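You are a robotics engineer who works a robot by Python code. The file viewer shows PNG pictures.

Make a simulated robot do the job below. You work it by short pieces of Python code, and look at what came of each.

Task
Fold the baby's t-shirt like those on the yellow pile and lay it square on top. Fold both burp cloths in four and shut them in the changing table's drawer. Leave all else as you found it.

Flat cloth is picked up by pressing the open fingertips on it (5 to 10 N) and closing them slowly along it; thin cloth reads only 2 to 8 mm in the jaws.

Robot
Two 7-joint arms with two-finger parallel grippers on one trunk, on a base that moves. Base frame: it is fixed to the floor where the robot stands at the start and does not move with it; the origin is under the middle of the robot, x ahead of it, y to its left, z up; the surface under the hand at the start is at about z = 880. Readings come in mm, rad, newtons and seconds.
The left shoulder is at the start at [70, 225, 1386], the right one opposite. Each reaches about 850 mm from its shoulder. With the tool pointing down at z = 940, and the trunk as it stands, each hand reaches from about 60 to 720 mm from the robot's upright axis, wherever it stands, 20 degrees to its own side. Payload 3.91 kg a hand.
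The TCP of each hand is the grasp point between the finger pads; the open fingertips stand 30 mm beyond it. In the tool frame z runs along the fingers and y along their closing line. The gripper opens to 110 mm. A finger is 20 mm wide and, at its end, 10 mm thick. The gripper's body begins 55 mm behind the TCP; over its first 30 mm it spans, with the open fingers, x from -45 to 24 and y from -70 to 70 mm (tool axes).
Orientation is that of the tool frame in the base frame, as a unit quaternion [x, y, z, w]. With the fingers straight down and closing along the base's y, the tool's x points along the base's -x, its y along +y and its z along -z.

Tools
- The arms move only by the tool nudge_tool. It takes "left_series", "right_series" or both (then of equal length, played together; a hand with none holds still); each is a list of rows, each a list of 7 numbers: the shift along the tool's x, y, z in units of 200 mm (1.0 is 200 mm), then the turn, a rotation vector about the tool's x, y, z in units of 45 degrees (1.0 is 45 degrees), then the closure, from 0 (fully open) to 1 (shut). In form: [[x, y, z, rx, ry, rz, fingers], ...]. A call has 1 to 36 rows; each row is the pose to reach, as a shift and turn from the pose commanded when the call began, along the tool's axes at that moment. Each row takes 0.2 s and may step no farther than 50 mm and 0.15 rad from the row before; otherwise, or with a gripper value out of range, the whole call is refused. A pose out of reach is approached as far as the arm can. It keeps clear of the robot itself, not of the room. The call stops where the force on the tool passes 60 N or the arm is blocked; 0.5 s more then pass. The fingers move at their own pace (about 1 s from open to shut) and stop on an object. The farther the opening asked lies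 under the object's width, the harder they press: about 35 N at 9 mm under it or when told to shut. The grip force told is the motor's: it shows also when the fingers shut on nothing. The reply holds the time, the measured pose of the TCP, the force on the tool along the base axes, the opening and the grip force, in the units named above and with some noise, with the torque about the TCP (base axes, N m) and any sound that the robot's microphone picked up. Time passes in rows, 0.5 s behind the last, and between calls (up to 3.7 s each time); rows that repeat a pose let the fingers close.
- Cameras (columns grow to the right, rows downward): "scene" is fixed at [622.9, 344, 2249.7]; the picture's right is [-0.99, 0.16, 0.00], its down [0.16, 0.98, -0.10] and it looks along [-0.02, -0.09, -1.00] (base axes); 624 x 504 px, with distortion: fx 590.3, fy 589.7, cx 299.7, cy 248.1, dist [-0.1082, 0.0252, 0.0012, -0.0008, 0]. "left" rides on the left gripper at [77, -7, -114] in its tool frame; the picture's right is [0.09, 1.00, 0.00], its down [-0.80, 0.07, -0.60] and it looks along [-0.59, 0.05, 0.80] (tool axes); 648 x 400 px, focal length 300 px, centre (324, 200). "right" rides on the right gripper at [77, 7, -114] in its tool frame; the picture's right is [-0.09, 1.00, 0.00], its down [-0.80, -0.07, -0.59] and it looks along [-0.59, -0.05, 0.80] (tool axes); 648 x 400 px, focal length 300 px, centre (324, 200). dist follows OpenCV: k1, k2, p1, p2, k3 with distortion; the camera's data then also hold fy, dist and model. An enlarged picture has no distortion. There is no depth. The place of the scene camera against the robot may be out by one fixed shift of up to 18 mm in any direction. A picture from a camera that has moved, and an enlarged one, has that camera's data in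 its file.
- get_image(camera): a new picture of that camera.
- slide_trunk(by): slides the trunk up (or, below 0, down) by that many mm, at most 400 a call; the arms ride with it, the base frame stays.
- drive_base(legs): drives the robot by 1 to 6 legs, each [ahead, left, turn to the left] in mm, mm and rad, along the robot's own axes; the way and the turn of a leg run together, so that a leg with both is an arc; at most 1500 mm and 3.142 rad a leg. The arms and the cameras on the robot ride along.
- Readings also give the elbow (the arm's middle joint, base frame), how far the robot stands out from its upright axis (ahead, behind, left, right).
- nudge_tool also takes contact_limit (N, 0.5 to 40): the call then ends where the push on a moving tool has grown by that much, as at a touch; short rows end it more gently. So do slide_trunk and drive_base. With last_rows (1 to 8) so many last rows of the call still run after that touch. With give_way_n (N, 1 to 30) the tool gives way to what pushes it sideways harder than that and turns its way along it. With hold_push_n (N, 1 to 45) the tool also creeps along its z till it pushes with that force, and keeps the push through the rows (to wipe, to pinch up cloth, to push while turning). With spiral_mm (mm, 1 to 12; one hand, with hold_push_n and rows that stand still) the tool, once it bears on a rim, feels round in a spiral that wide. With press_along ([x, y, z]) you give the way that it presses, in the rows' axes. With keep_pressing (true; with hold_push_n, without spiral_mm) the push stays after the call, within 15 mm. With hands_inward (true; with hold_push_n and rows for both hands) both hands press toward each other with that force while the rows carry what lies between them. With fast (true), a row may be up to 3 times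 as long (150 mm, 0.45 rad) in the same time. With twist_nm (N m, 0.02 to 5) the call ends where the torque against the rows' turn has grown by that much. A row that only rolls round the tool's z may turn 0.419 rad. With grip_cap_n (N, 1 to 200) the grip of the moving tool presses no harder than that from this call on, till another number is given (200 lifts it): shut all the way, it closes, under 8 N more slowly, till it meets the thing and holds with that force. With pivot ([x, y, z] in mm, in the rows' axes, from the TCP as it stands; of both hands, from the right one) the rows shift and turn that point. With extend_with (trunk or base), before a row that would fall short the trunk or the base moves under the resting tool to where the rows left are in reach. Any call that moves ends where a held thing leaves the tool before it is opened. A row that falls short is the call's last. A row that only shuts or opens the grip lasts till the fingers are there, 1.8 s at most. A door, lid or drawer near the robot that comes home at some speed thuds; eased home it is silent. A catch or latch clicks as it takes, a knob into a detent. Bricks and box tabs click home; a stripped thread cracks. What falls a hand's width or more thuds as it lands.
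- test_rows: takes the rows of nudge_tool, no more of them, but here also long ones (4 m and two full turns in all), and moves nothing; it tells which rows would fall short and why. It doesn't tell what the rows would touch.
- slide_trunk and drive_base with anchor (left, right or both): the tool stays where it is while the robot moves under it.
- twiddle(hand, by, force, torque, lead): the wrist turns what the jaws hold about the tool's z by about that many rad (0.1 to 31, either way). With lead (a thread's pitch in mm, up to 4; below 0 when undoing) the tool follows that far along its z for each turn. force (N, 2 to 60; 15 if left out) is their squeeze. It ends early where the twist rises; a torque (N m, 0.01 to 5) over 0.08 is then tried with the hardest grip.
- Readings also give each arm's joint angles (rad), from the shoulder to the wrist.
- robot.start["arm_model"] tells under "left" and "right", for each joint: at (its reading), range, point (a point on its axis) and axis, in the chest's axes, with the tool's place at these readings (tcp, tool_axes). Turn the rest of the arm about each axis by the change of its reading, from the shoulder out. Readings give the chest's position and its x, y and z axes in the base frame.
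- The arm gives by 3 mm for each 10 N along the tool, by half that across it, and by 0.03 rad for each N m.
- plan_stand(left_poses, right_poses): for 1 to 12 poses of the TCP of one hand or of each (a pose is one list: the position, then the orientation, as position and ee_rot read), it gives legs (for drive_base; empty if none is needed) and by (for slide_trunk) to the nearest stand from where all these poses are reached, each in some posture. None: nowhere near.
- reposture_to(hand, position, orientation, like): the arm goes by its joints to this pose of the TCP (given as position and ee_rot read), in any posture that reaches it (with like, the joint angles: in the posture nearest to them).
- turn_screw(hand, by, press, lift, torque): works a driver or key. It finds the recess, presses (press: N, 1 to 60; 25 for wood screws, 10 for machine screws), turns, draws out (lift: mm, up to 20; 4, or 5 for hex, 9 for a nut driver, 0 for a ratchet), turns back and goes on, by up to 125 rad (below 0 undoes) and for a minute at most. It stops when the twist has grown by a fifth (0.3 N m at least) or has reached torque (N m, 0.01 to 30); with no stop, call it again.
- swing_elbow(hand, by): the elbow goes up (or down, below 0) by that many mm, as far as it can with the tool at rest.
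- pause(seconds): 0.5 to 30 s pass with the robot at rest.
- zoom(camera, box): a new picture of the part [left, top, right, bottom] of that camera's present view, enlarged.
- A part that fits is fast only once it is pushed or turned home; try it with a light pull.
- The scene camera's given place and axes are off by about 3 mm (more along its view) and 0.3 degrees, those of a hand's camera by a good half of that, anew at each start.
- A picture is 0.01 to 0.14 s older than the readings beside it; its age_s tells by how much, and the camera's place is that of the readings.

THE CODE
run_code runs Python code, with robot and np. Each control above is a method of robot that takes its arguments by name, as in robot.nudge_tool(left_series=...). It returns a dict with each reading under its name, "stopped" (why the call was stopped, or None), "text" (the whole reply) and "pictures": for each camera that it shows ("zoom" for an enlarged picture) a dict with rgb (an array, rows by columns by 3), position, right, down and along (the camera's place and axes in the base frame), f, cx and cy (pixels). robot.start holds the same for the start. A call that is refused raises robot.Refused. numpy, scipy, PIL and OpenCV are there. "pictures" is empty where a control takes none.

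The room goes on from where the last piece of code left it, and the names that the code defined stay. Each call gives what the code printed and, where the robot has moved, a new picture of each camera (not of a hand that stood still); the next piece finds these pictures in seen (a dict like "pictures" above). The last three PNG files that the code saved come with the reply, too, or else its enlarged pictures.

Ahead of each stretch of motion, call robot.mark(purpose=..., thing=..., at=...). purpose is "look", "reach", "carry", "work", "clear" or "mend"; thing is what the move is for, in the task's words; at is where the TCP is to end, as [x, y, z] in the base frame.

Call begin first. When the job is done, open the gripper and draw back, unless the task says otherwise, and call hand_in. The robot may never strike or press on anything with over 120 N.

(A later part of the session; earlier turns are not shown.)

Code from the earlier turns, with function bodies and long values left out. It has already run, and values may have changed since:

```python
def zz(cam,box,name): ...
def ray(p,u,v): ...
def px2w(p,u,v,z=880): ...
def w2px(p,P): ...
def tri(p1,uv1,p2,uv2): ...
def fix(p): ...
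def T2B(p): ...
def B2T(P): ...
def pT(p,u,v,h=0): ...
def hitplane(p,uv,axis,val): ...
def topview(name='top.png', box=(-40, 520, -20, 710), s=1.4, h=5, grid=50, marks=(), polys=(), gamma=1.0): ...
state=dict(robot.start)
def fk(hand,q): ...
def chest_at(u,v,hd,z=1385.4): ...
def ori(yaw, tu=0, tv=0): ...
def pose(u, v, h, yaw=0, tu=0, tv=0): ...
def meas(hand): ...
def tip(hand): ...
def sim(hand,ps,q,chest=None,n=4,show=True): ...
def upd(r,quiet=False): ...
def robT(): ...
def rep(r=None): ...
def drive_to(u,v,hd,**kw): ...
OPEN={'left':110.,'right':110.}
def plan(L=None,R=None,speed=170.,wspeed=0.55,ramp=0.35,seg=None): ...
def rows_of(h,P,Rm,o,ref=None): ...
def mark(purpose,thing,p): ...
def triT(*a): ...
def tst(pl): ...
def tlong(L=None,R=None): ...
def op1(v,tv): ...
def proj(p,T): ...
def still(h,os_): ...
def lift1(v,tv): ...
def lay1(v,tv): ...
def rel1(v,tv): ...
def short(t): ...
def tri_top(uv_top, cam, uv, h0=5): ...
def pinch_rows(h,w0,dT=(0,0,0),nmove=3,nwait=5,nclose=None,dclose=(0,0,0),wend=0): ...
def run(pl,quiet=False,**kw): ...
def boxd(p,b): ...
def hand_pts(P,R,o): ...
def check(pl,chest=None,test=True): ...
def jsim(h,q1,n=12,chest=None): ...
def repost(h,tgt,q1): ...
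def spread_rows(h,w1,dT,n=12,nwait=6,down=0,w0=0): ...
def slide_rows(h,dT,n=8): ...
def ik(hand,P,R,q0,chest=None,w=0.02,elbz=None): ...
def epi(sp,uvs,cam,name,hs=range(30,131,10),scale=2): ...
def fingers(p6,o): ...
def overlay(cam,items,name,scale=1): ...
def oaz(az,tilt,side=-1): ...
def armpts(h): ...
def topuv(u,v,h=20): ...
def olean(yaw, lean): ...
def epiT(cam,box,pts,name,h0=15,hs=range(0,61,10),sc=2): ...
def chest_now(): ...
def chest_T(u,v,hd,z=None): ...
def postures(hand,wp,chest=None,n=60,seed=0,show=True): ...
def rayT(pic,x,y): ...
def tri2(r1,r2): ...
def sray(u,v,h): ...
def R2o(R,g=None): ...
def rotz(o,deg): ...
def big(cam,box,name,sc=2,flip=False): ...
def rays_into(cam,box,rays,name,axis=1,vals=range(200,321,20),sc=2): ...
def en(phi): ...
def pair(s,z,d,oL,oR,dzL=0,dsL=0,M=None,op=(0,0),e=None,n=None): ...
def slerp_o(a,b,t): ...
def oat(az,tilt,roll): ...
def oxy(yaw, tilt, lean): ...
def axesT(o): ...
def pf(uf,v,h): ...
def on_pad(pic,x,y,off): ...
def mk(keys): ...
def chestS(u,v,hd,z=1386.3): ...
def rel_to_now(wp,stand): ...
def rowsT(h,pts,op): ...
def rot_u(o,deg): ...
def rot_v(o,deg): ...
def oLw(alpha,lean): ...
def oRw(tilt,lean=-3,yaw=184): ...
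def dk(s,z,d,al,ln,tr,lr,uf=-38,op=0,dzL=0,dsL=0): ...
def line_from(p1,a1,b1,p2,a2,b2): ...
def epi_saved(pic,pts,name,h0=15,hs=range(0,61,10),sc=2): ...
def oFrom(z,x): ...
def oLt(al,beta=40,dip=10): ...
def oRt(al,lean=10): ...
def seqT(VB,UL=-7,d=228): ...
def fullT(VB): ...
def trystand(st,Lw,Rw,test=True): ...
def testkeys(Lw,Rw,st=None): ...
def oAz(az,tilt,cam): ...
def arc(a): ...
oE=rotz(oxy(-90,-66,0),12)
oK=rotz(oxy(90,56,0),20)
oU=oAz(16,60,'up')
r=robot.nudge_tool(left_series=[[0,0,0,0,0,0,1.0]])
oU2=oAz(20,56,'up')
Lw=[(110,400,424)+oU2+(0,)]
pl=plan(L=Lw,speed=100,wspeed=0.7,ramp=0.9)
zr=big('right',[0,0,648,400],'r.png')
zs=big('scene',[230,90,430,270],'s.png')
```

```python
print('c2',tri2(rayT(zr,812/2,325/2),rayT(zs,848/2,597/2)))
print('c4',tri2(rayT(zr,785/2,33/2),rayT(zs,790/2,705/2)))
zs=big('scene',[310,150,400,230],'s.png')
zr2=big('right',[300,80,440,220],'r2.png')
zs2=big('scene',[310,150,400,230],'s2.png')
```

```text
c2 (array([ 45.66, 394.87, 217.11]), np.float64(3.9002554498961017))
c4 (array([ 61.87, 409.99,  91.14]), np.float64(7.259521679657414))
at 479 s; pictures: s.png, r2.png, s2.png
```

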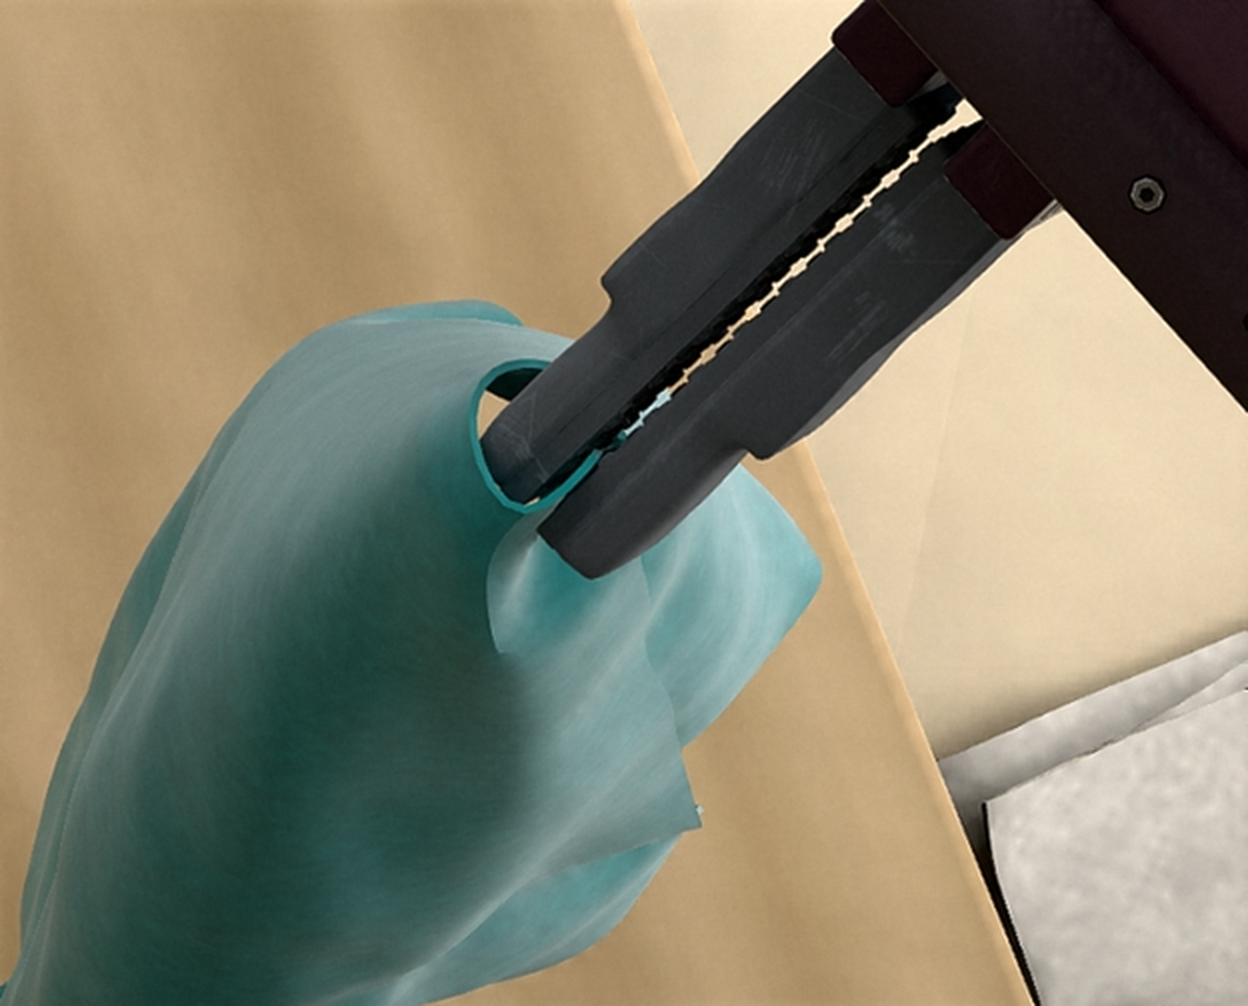

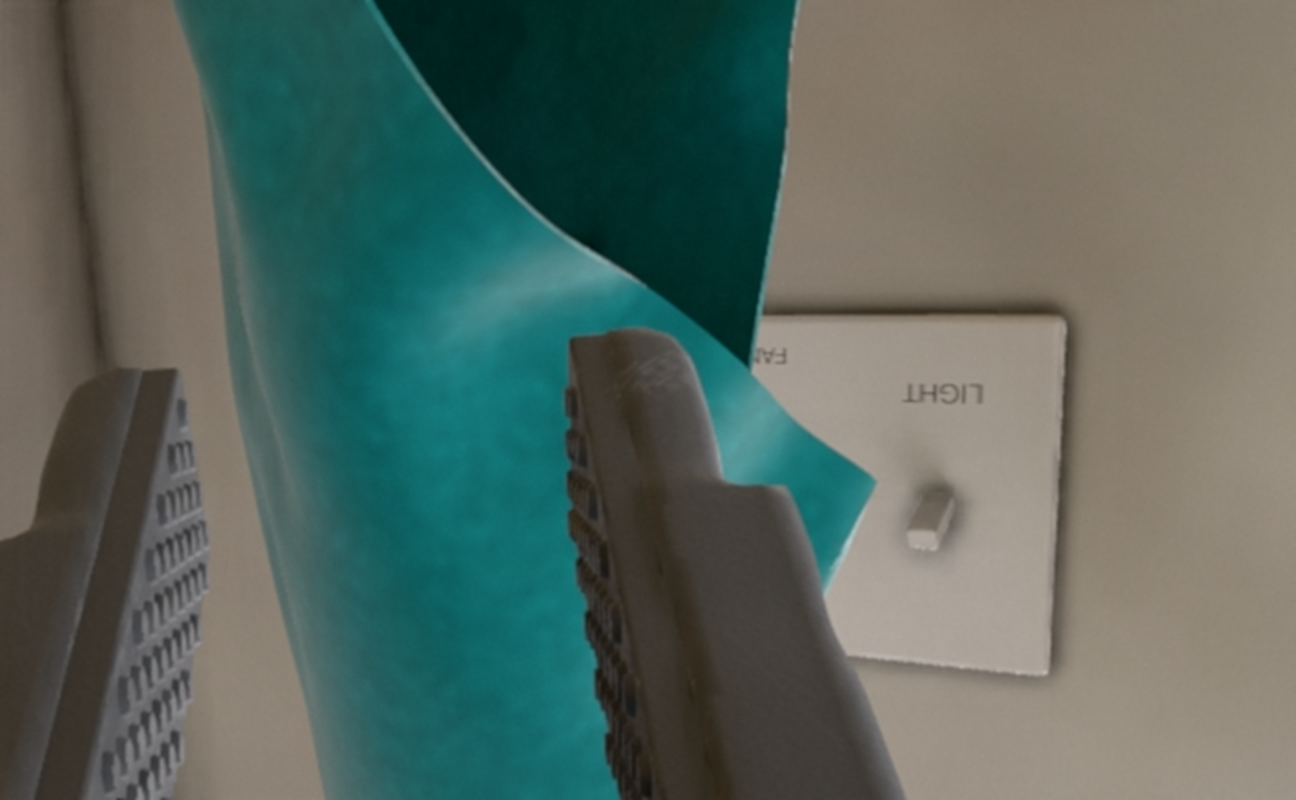

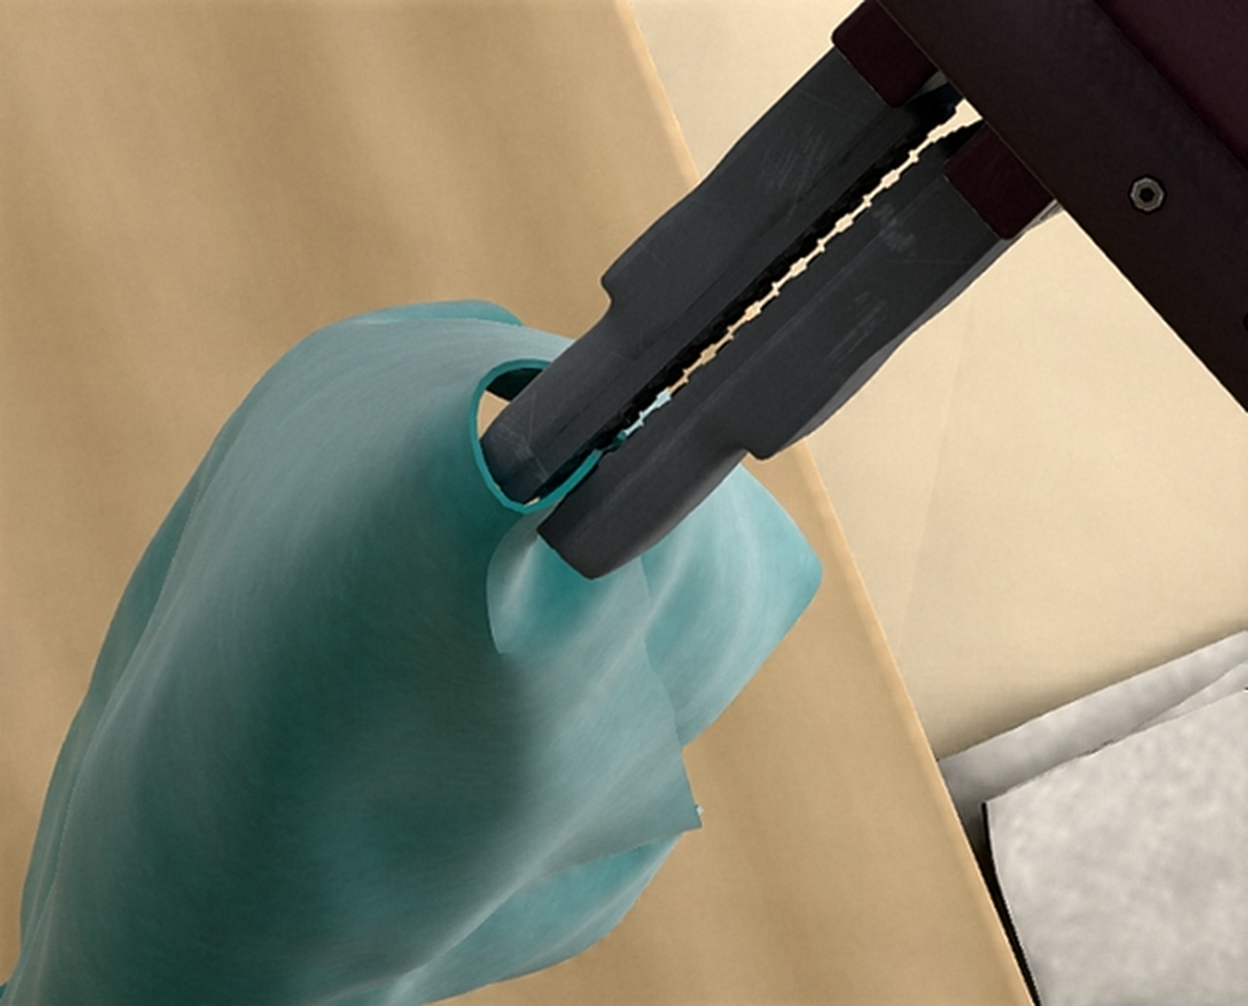

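```python
rc=rayT(zr2,877/2,482/2)
for p in [(702,826),(821,578)]: print(p,tri2(rc,rayT(zs,p[0]/2,p[1]/2)))
zr=big('right',[0,0,648,400],'r.png')
zs3=rays_into('scene',[290,150,400,260],[rayT(zr,812/2,325/2),rayT(zr,785/2,33/2),rayT(zr,700/2,243/2),rayT(zr,640/2,170/2),rayT(zr,606/2,60/2)],'s.png',axis=1,vals=range(320,461,20))
```

```text
(702, 826) (array([ 66.69, 429.1 , 225.92]), np.float64(22.184062412368725))
(821, 578) (array([ 43.98, 395.03, 218.59]), np.float64(0.24816729378623384))
0 [array([ 22., 320., 200.]), array([ 36., 360., 209.]), array([ 49., 400., 218.]), array([ 63., 440., 227.])]
1 [array([ 31., 320., 111.]), array([ 46., 360., 102.]), array([ 62., 400.,  93.]), array([ 77., 440.,  84.])]
2 [array([ 64., 320., 172.]), array([ 86., 360., 175.]), array([108., 400., 178.]), array([130., 440., 181.])]
3 [array([ 87., 320., 144.]), array([115., 360., 142.]), array([142., 400., 140.]), array([169., 440., 138.])]
4 [array([ 98., 320., 106.]), array([128., 360.,  96.]), array([157., 400.,  86.]), array([186., 440.,  76.])]
at 479 s; pictures: r.png, s.png
```

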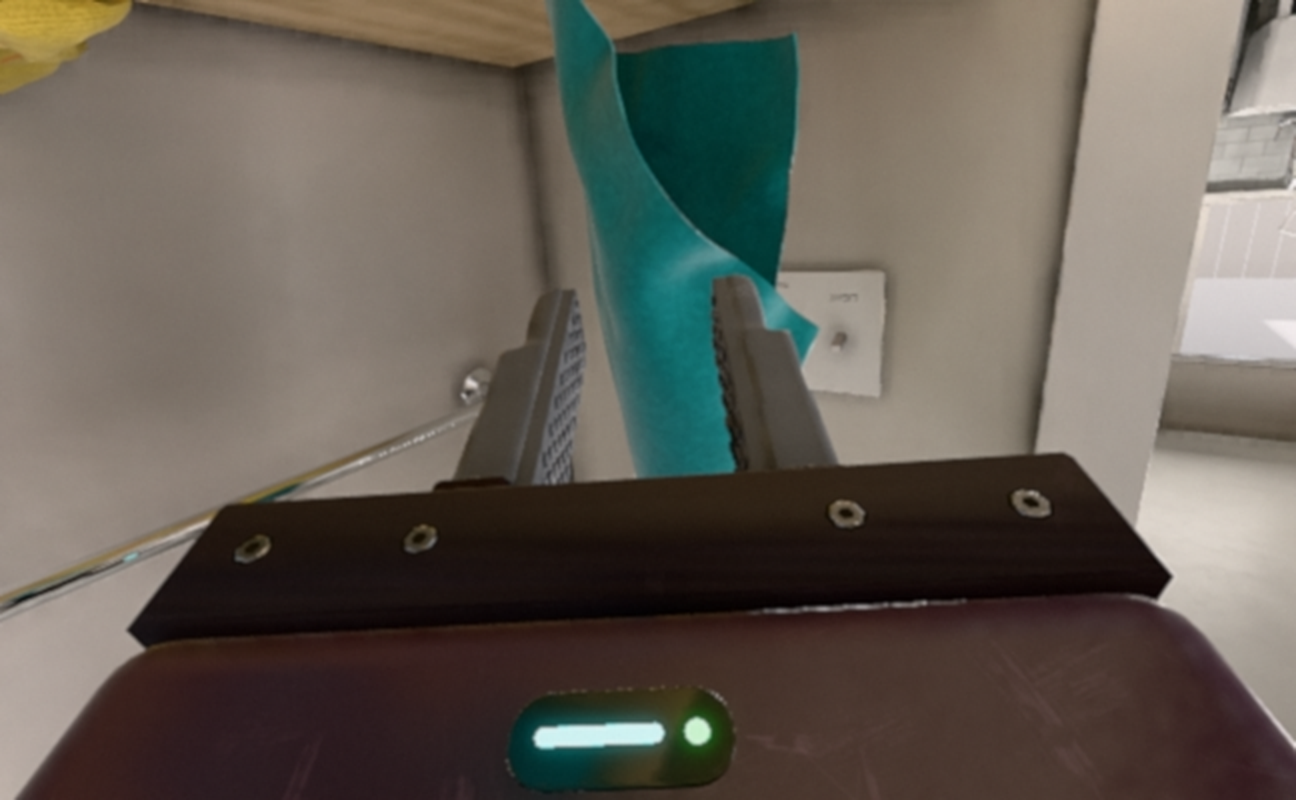

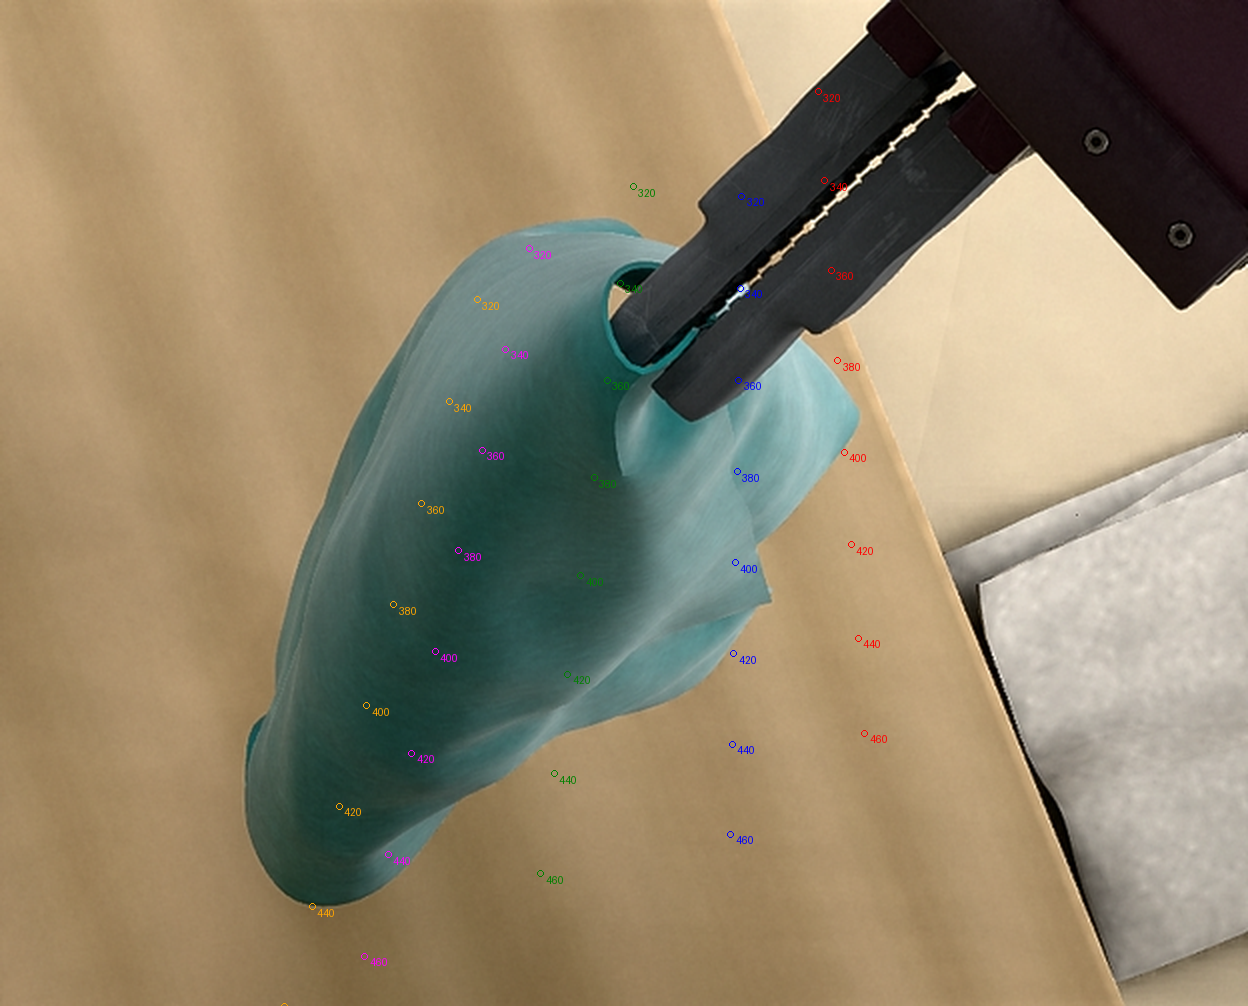

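```python
oU3=oAz(50,56,'up'); oM3=oAz(40,54,'down')
zM=np.array(axesT(oM3)[2])
c_exp=np.array([106,382,218.])
Rp=tuple(c_exp-zM*42+np.array([0,0,6]))
Lw=[(160,420,424)+oU3+(0,)]; Rw=[Rp+oM3+(40,)]
pl=plan(L=Lw,R=Rw,speed=70,wspeed=0.35,ramp=0.9)
Rf=[tuple(c_exp+zM*18)+oM3+(40,)]
print(testkeys(Lw+Lw,Rw+Rf))
if check(pl):
    mark('reach','teal burp cloth',Rf[0])
    run(pl)
```

```text
left hand would fall short: row 1, 2 (row 1: the arm would meet the robot's body; short by 6.0 mm and 0.052 rad; another posture of the arm reaches the last pose; with extend_with the robot looks for a place from which the rows are in reach)
left 14 rows; err [0.1 0.1] table 434 {} end elbow [-231.  388.  647.] q [ 2.12 -0.38 -1.82  1.17 -1.36 -0.33  0.02]
right 14 rows; err [0.1 0. ] table 190 {} end elbow [-233.   31.  222.] q [-0.17 -0.24 -0.53  2.3   1.23 -0.83 -1.  ]
between arms (83, 'wrist', 'wrist', 13)
left hand would fall short: row 14 (row 14: the arm would meet the robot's body; short by 3.0 mm and 0.017 rad
at 479 s; pictures: scene
```

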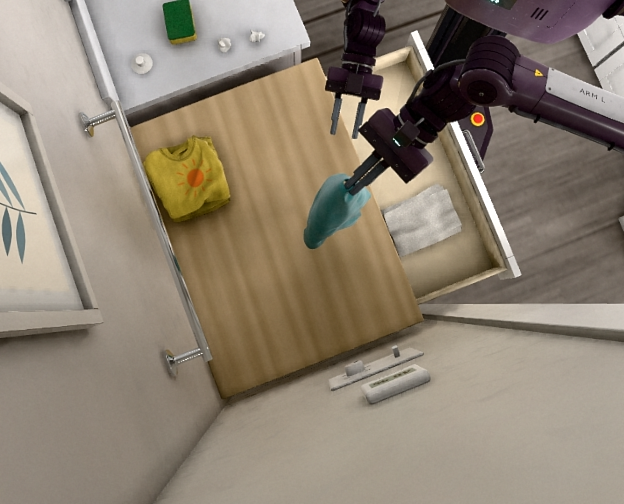

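```python
zs=big('scene',[270,150,380,260],'s.png')
zr=big('right',[0,0,648,400],'r.png')
zr2=big('right',[234,40,414,230],'r2.png')
```

```text
at 479 s; pictures: s.png, r.png, r2.png
```

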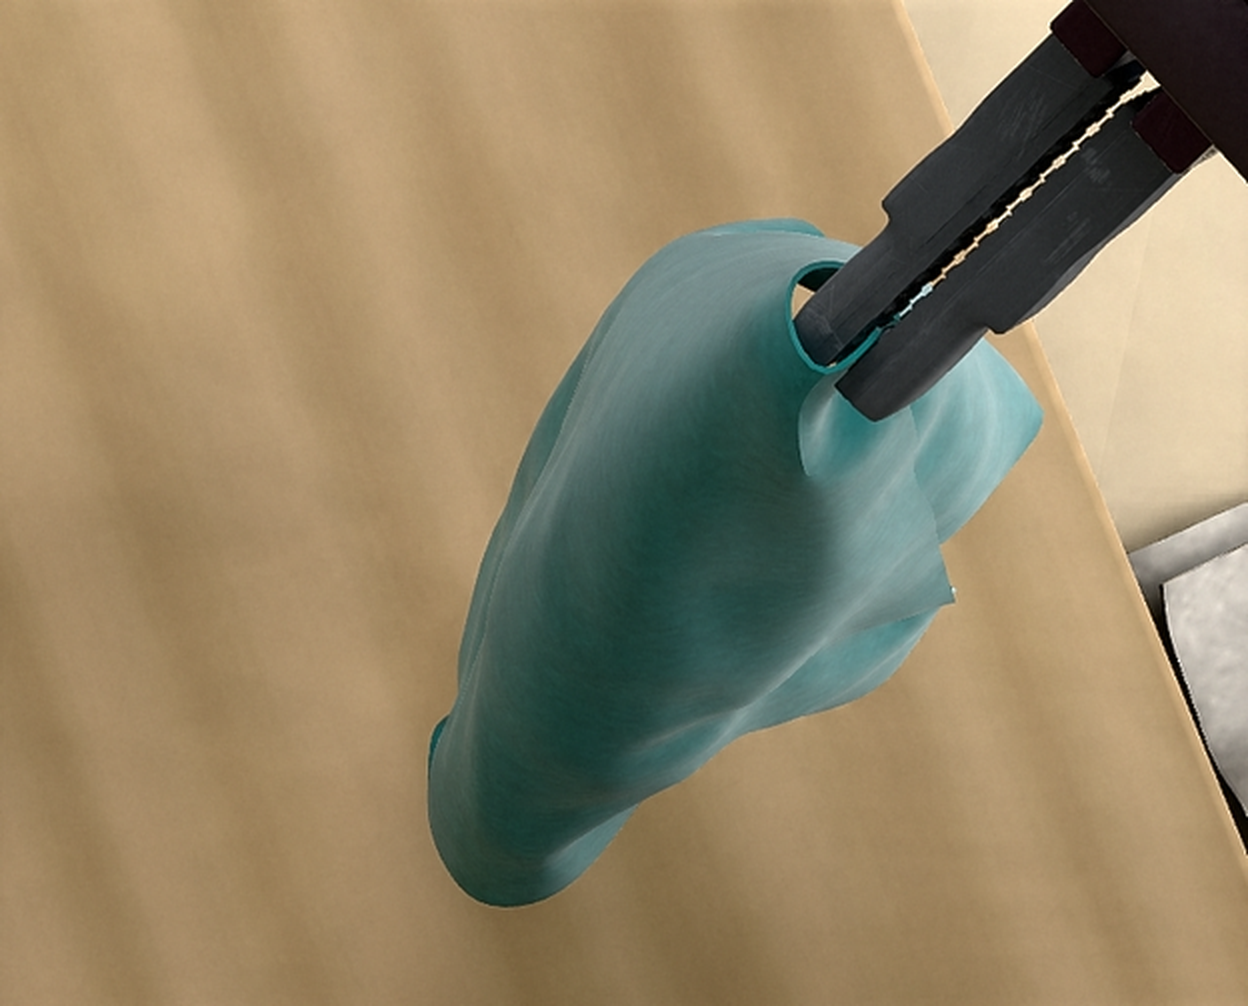

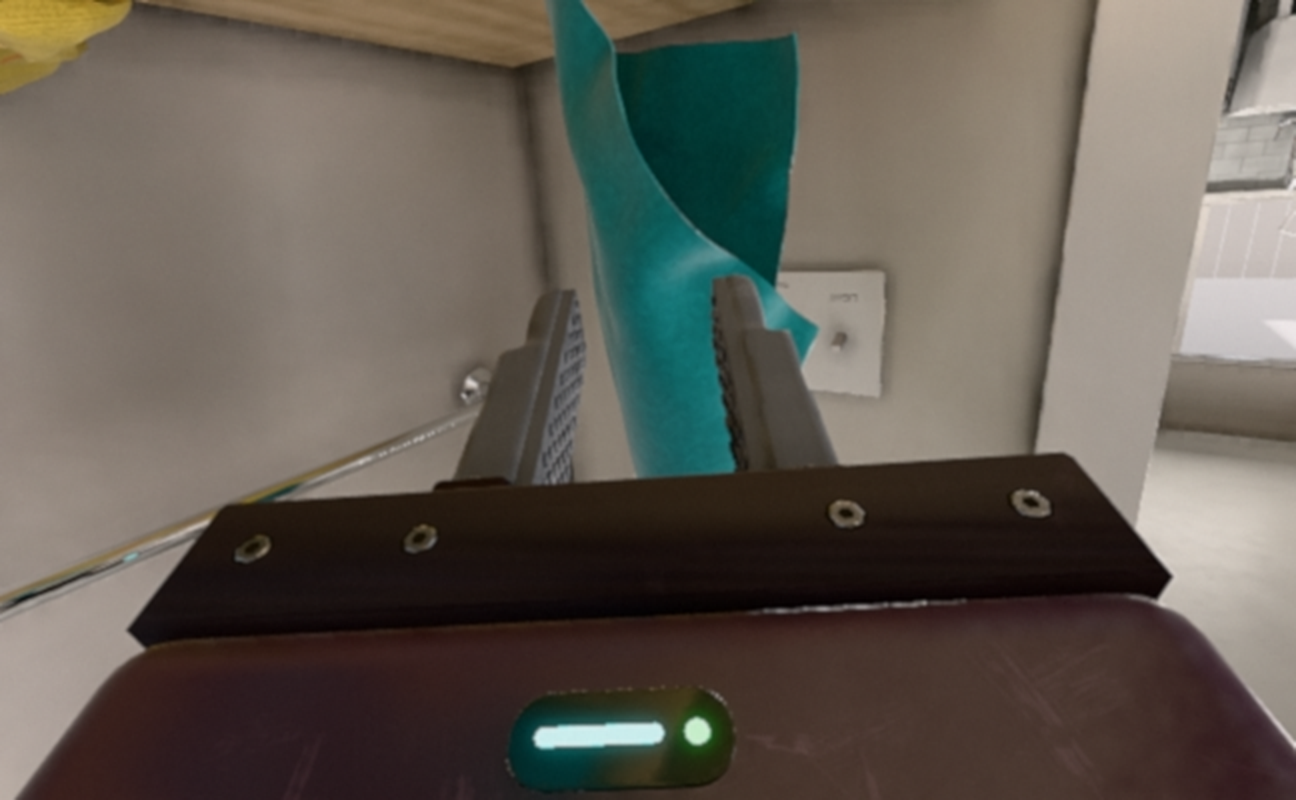

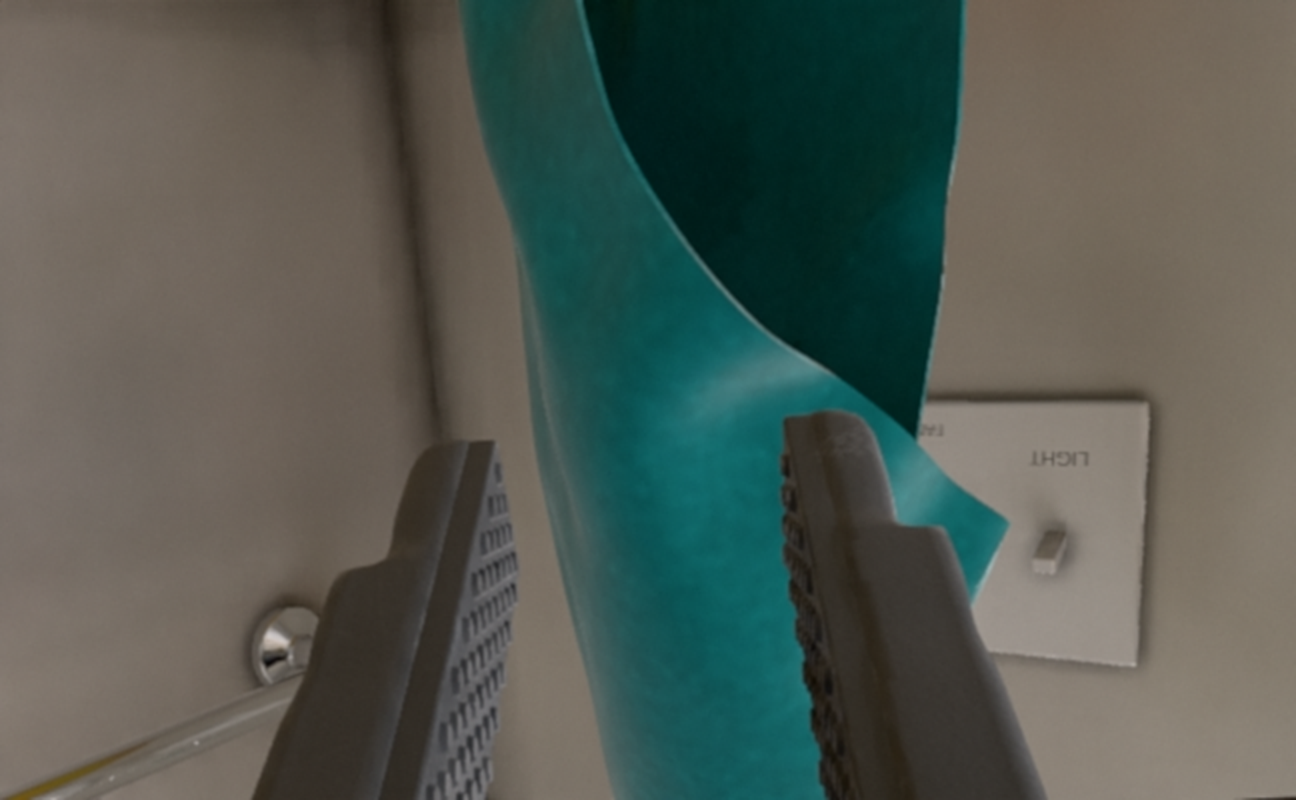

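```python
def cexp(g,az):
    a=np.radians(az-20); o=np.array([-66,-5.]); return np.r_[np.array(g[:2])+np.array([[np.cos(a),-np.sin(a)],[np.sin(a),np.cos(a)]])@o,g[2]-206]
for g,az,azr in [((150,440,424),42,35),((140,450,424),46,38),((160,430,424),40,33)]:
    oU3=oAz(az,56,'up'); oM3=oAz(azr,56,'down'); zM=np.array(axesT(oM3)[2]); c_exp=cexp(g,az)
    Lw=[g+oU3+(0,)]; Rw=[tuple(c_exp-zM*42+np.array([0,0,6]))+oM3+(40,)]; Rf=[tuple(c_exp+zM*18)+oM3+(40,)]
    print(g,az,testkeys(Lw+Lw,Rw+Rf))
    check(plan(L=Lw,R=Rw,speed=70,wspeed=0.35,ramp=0.9))
```

```text
(150, 440, 424) 42 every row is in reach
left 16 rows; err [0. 0.] table 434 {} end elbow [-261.  430.  666.] q [ 2.16 -0.2  -1.86  1.39 -1.2  -0.34 -0.05]
right 16 rows; err [0. 0.] table 190 {} end elbow [-241.   51.  227.] q [-0.14 -0.31 -0.63  2.18  1.29 -0.64 -0.92]
between arms (90, 'wrist', 'wrist', 15)
every row is in reach
(140, 450, 424) 46 every row is in reach
left 16 rows; err [0. 0.] table 434 {} end elbow [-262.  414.  679.] q [ 2.22 -0.24 -1.93  1.4  -1.21 -0.27  0.05]
right 16 rows; err [0. 0.] table 190 {} end elbow [-237.   44.  225.] q [-0.14 -0.28 -0.64  2.19  1.26 -0.68 -0.92]
between arms (91, 'wrist', 'wrist', 15)
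every row is in reach
(160, 430, 424) 40 every row is in reach
left 15 rows; err [0. 0.] table 434 {} end elbow [-256.  432.  656.] q [ 2.12 -0.21 -1.82  1.36 -1.2  -0.37 -0.12]
right 15 rows; err [0. 0.] table 190 {} end elbow [-242.   54.  228.] q [-0.13 -0.32 -0.61  2.18  1.3  -0.63 -0.92]
between arms (90, 'wrist', 'wrist', 14)
every row is in reach
at 479 s; pictures: scene
```

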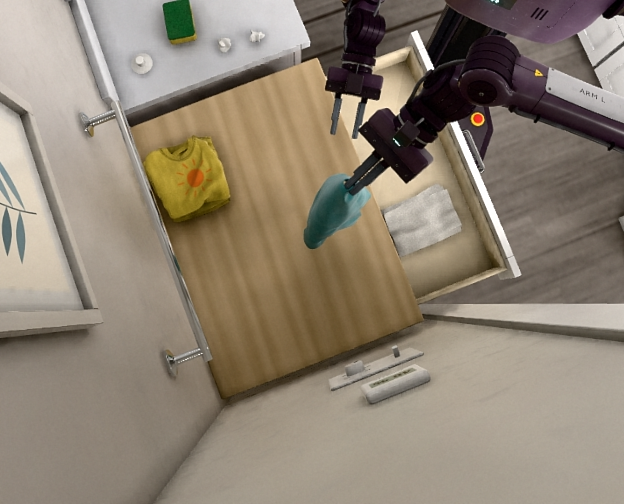

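```python
def oLi(al,beta=42,dip=12):
    e=np.array([1.,0,0]); a=np.radians(al); b=np.array([0,np.cos(a),-np.sin(a)]); n=np.cross(e,b); be=np.radians(beta); di=np.radians(dip)
    return oFrom(np.cos(di)*(np.cos(be)*e+np.sin(be)*b)-np.sin(di)*n,np.sin(be)*e-np.cos(be)*b)
def seqT(VB,UL=-7,d=224,lean=-8):
    ks=[(-20,362,74,44),(-14,338,74,44),(18,308,75,46),(85,250,76,48),(189,166,74,50),(168,146,68,50),(120,120,60,48),(70,72,52,45),(34,36,46,45),(17,17,42,45)]
    L=[(UL,VB+s,z)+oLi(a)+(0,) for s,z,a,b in ks]; R=[(UL+d,VB+s,z)+oRt(b,lean)+(0,) for s,z,a,b in ks]
    return L,R
g,az,azr=(150,440,424),42,35
oU3=oAz(az,56,'up'); oM3=oAz(azr,56,'down'); zM=np.array(axesT(oM3)[2]); c_exp=cexp(g,az)
Lw=[g+oU3+(0,)]; Rw=[tuple(c_exp-zM*42+np.array([0,0,6]))+oM3+(40,)]; Rf=[tuple(c_exp+zM*18)+oM3+(0,)]
for VB in (330,350):
    L,R=seqT(VB)
    Lm=[(85,400,415)+slerp_o(oU3,L[0][3:6],.4)+(0,),(25,360,390)+slerp_o(oU3,L[0][3:6],.8)+(0,)]
    Rm=[(135,345,245)+slerp_o(oM3,R[0][3:6],.4)+(0,),(195,315,320)+slerp_o(oM3,R[0][3:6],.8)+(0,)]
    print(VB,testkeys(Lw+Lw+Lm+L,Rw+Rf+Rm+R))
    check(plan(L=Lw+Lw+Lm+L,R=Rw+Rf+Rm+R,speed=300,wspeed=0.7),test=False)
```

```text
330 every row is in reach
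left 49 rows; err [0. 0.] table 429 {} end elbow [-275.  492.  410.] q [ 1.28 -0.05 -2.44  1.63 -0.07 -1.17 -1.71]
right 49 rows; err [0. 0.] table 33 {} end elbow [  66. -103.  326.] q [ 0.28  0.91 -0.7   1.47 -0.44 -0.14 -0.85]
between arms (91, 'wrist', 'wrist', 6)
350 every row is in reach
left 49 rows; err [0. 0.] table 429 {} end elbow [-283.  503.  414.] q [ 1.3  -0.   -2.45  1.64  0.01 -1.14 -1.78]
right 49 rows; err [0. 0.] table 33 {} end elbow [ 75. -86. 327.] q [ 0.37  0.89 -0.8   1.43 -0.42 -0.14 -0.82]
between arms (91, 'wrist', 'wrist', 6)
at 479 s; pictures: scene
```

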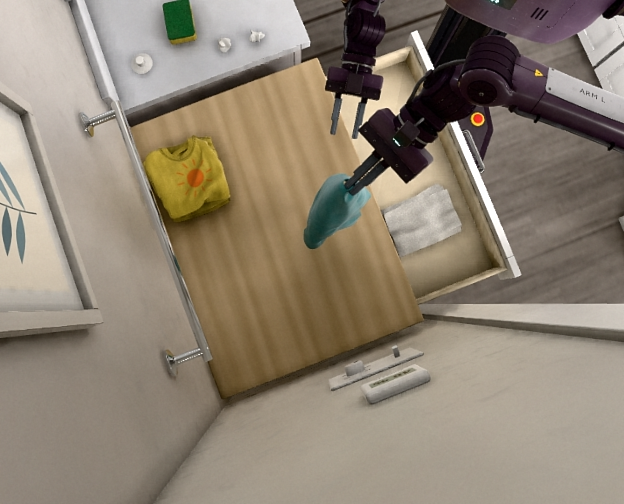

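```python
pl=plan(L=Lw,R=Rw,speed=70,wspeed=0.35,ramp=0.9)
if check(pl):
    mark('reach','teal burp cloth',Rf[0])
    run(pl)
```

```text
left 16 rows; err [0. 0.] table 434 {} end elbow [-261.  430.  666.] q [ 2.16 -0.2  -1.86  1.39 -1.2  -0.34 -0.05]
right 16 rows; err [0. 0.] table 190 {} end elbow [-241.   51.  227.] q [-0.14 -0.31 -0.63  2.18  1.29 -0.64 -0.92]
between arms (90, 'wrist', 'wrist', 15)
every row is in reach
  > left joints allow a turn about the tool's z of: [1.745, -3.316]
  > right joints allow a turn about the tool's z of: [0.0, -2.094]
  > stops so far: 1
left tip [150.  440.3 423.8] yaw -138 tu -48 tv -44 open 2.0 grip 34.9 F [ 2.4 -0.4 -1.2] elb [-258.  454.  629.] q [ 2.   -0.16 -1.68  1.36 -1.33 -0.52 -0.17]
right tip [ 61.3 390.6 247.5] yaw 35 tu -50 tv -40 open 39.6 grip 0.0 F [ 0.5  1.7 -1.8] elb [-186.   43.  214.] q [-0.02 -0.13 -0.72  2.17  1.47 -0.75 -0.86]
t 482.9 robot [-368.8   96.9   48.2] chest z 1387.8
at 483 s; pictures: scene, right, left
```

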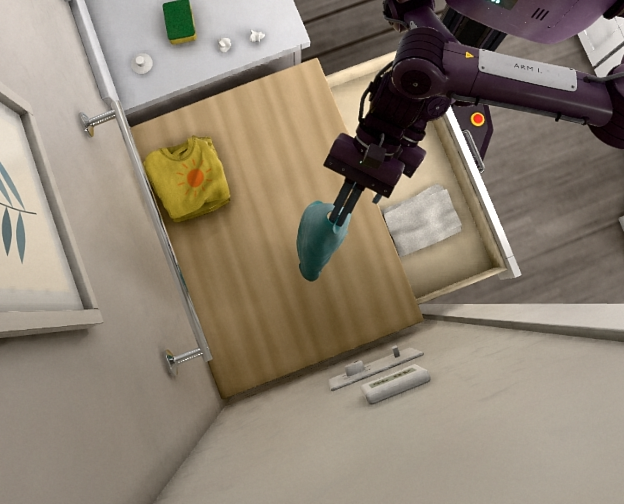

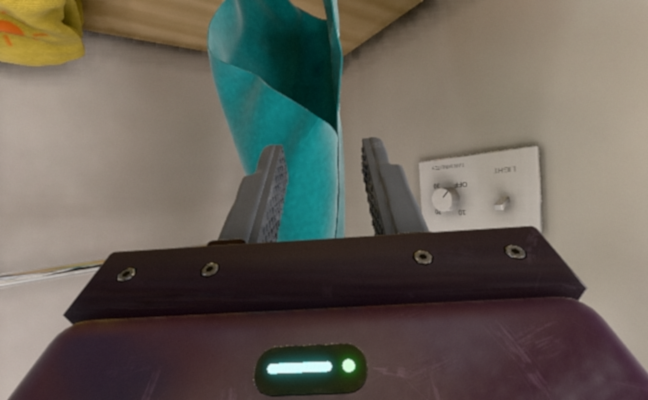

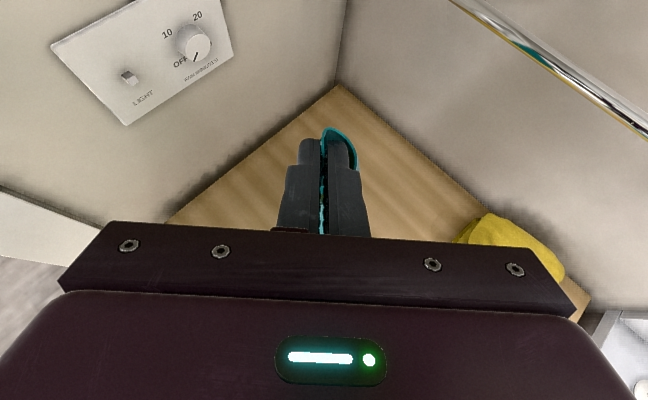

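```python
zs=big('scene',[270,160,380,270],'s.png')
zr=big('right',[0,0,648,400],'r.png')
zr2=big('right',[234,40,414,230],'r2.png')
```

```text
at 484 s; pictures: s.png, r.png, r2.png
```

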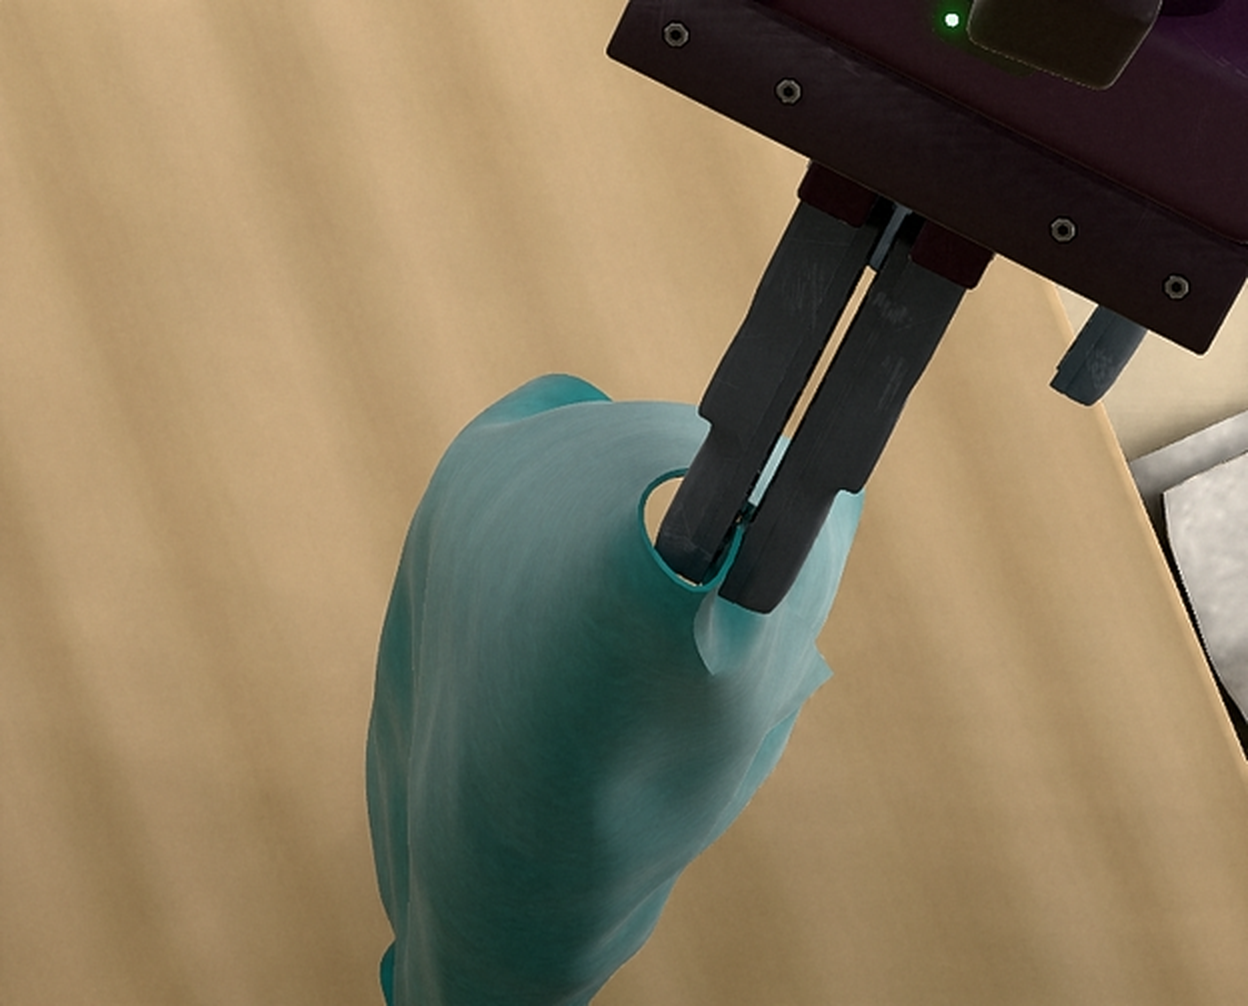

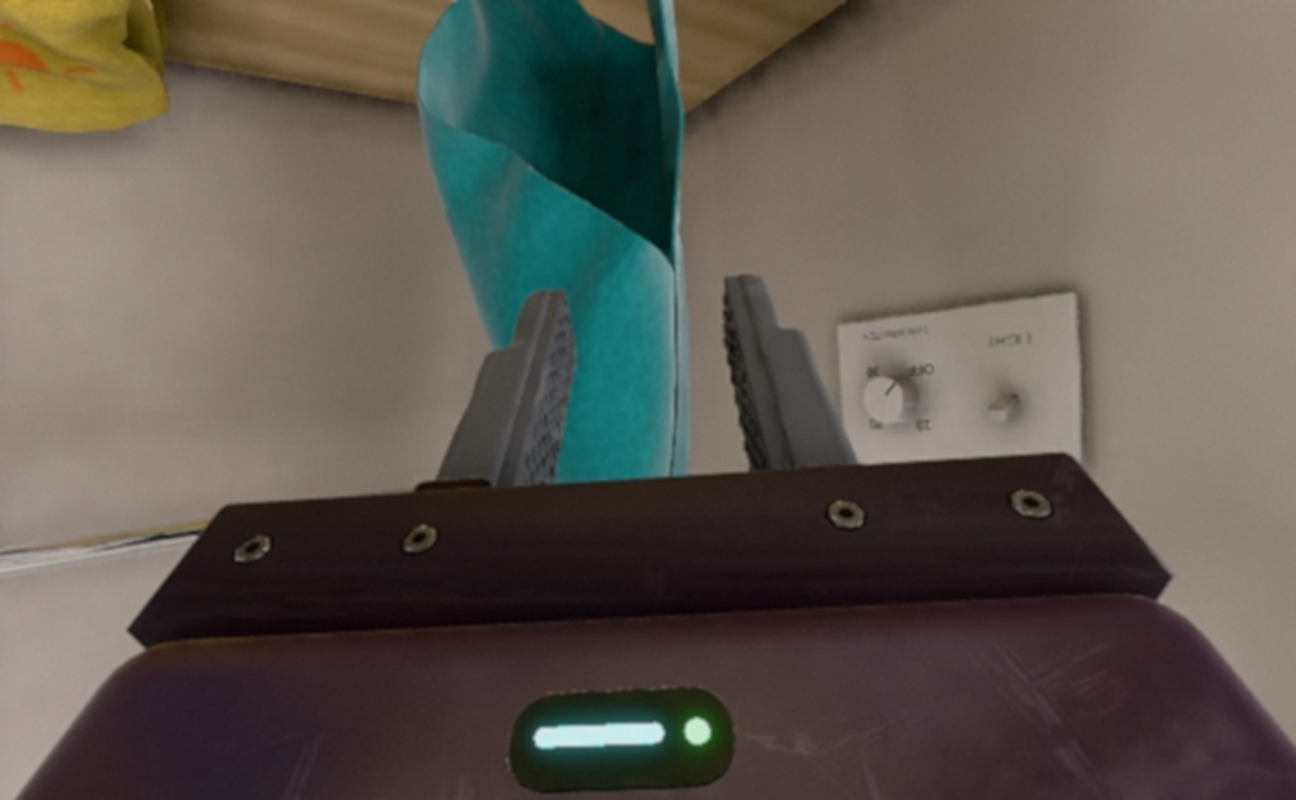

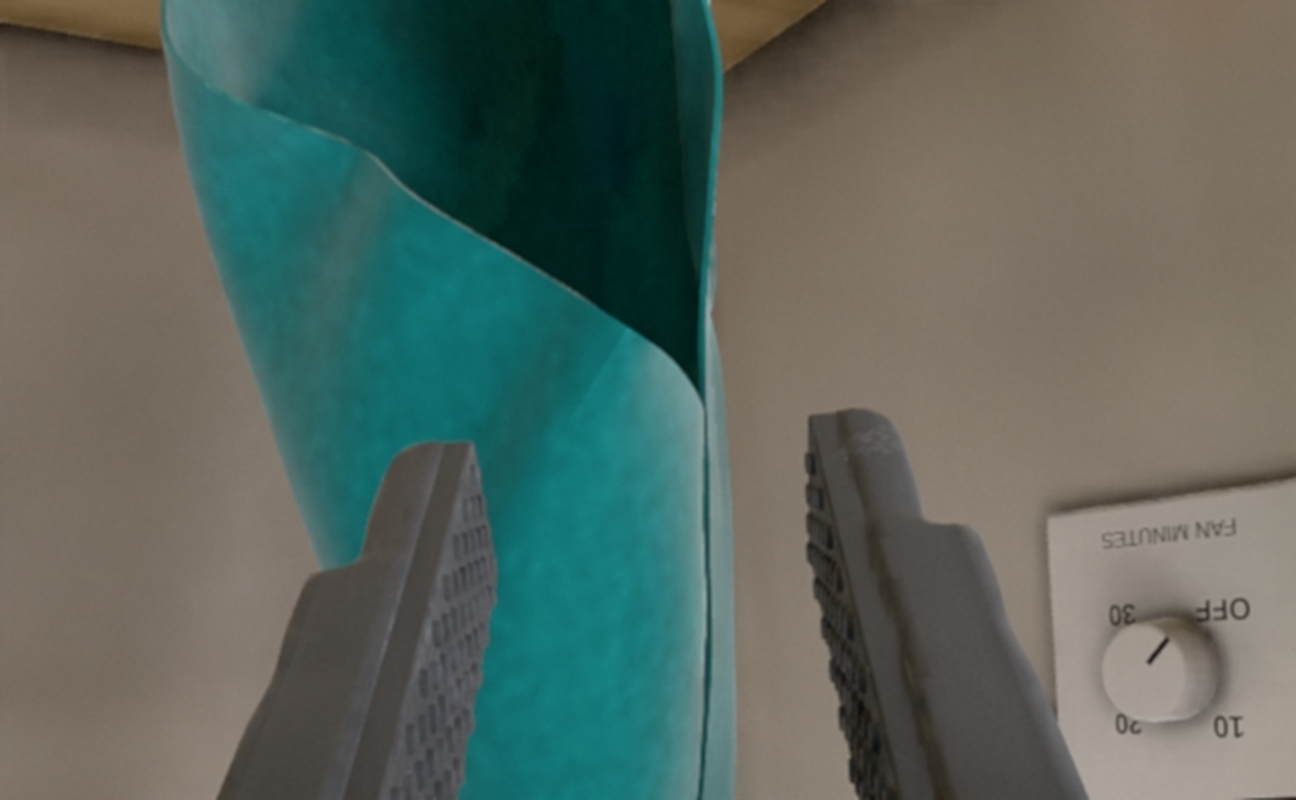

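```python
oV=oxy(-95,-5,0); print(axesT(oV))
oM4=oAz(72,60,'down')
Lw=[(110,440,426)+slerp_o(oU3,oV,.35)+(0,),(35,400,426)+oV+(0,)]
Rw=[(40,300,235)+slerp_o(oM3,oM4,.6)+(40,),(50,265,225)+oM4+(40,)]
print(testkeys(Lw,Rw))
pl=plan(L=Lw,R=Rw,speed=90,wspeed=0.45,ramp=0.9); check(pl)
```

```text
[array([ 0.09,  1.  , -0.  ]), array([ 0.99, -0.09,  0.09]), array([ 0.09, -0.01, -1.  ])]
right hand would fall short: row 1, 2 (row 1: the arm would meet the robot's body; short by 85.0 mm and 0.332 rad; another posture of the arm reaches the last pose; with extend_with the robot looks for a place from which the rows are in reach)
left 19 rows; err [0. 0.] table 435 {} end elbow [-296.  418.  714.] q [ 2.37 -0.15 -2.03  1.23 -1.2   0.89  0.48]
right 19 rows; err [19.7  3.1] table 206 {} end elbow [128.  49. 612.] q [-1.06  2.55 -0.38  2.49  1.33 -0.58  1.28]
between arms (92, 'wrist', 'wrist', 0)
right hand would fall short: row 4, 5, 6, 7, 8, 9, 10, 11, 12, 13, 14, 15, 16, 17, 18, 19 (row 4: the arm would meet the robot's body; short by 18.0 mm and 0.052 rad
at 484 s; pictures: scene
```

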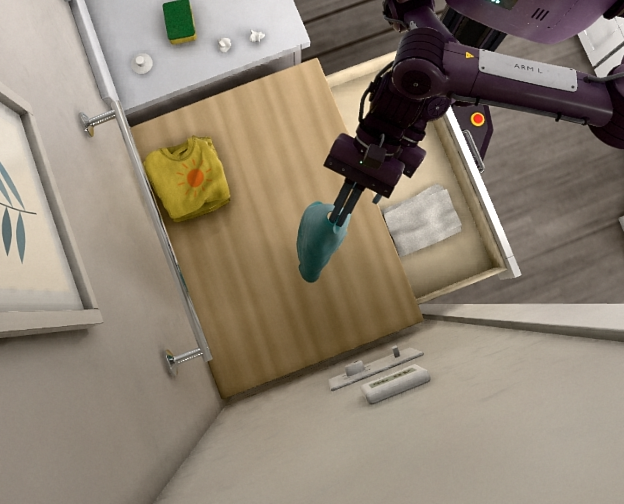

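```python
oM4=oAz(84,68,'down')
Lw=[(120,440,426)+slerp_o(oU3,oV,.35)+(0,),(55,410,426)+oV+(0,)]
for Rw in ([(80,335,215)+oAz(58,64,'down')+(40,),(95,275,200)+oM4+(40,)],[(90,340,210)+oAz(65,68,'down')+(40,),(105,280,200)+oM4+(40,)]):
    print(testkeys(Lw,Rw))
    pl=plan(L=Lw,R=Rw,speed=90,wspeed=0.45,ramp=0.9); ok=check(pl)
    if ok: break
print(ok,Rw)
```

```text
every row is in reach
left 18 rows; err [0. 0.] table 435 {} end elbow [-279.  403.  705.] q [ 2.35 -0.23 -2.09  1.09 -1.2   0.95  0.42]
right 18 rows; err [0. 0.] table 157 {} end elbow [-115. -218.  307.] q [-0.68  0.59  0.39  2.22 -0.69 -0.02  0.61]
between arms (93, 'wrist', 'wrist', 0)
every row is in reach
True [(80, 335, 215, np.float64(58.0), np.float64(-33.91), np.float64(-54.28), 40), (95, 275, 200, np.float64(84.0), np.float64(-7.11), np.float64(-67.63), 40)]
at 484 s; pictures: scene
```

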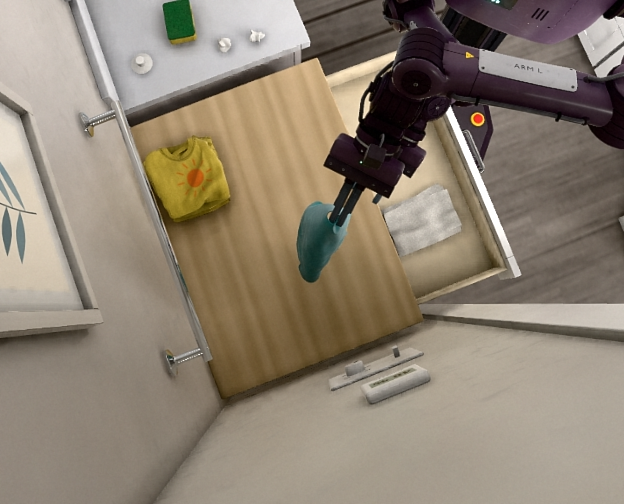

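```python
mark('mend','teal burp cloth',Lw[-1])
run(pl)
```

```text
> left joints allow a turn about the tool's z of: [0.524, -2.618]
  > right joints allow a turn about the tool's z of: [2.443, -3.84]
  > stops so far: 1
left tip [ 55.9 409.2 425.7] yaw -95 tu -5 tv 0 open 2.0 grip 34.7 F [0.5 0.2 0. ] elb [-284.  402.  706.] q [ 2.35 -0.23 -2.09  1.1  -1.2   0.95  0.43]
right tip [ 95.3 274.8 200. ] yaw 84 tu -15 tv -68 open 39.6 grip 0.0 F [-0.8  2.2 -1.8] elb [ -78. -244.  352.] q [-0.79  0.8   0.34  2.24 -0.45  0.02  0.7 ]
t 488.3 robot [-368.9   96.9   48.2] chest z 1387.3
at 488 s; pictures: scene, right, left
```

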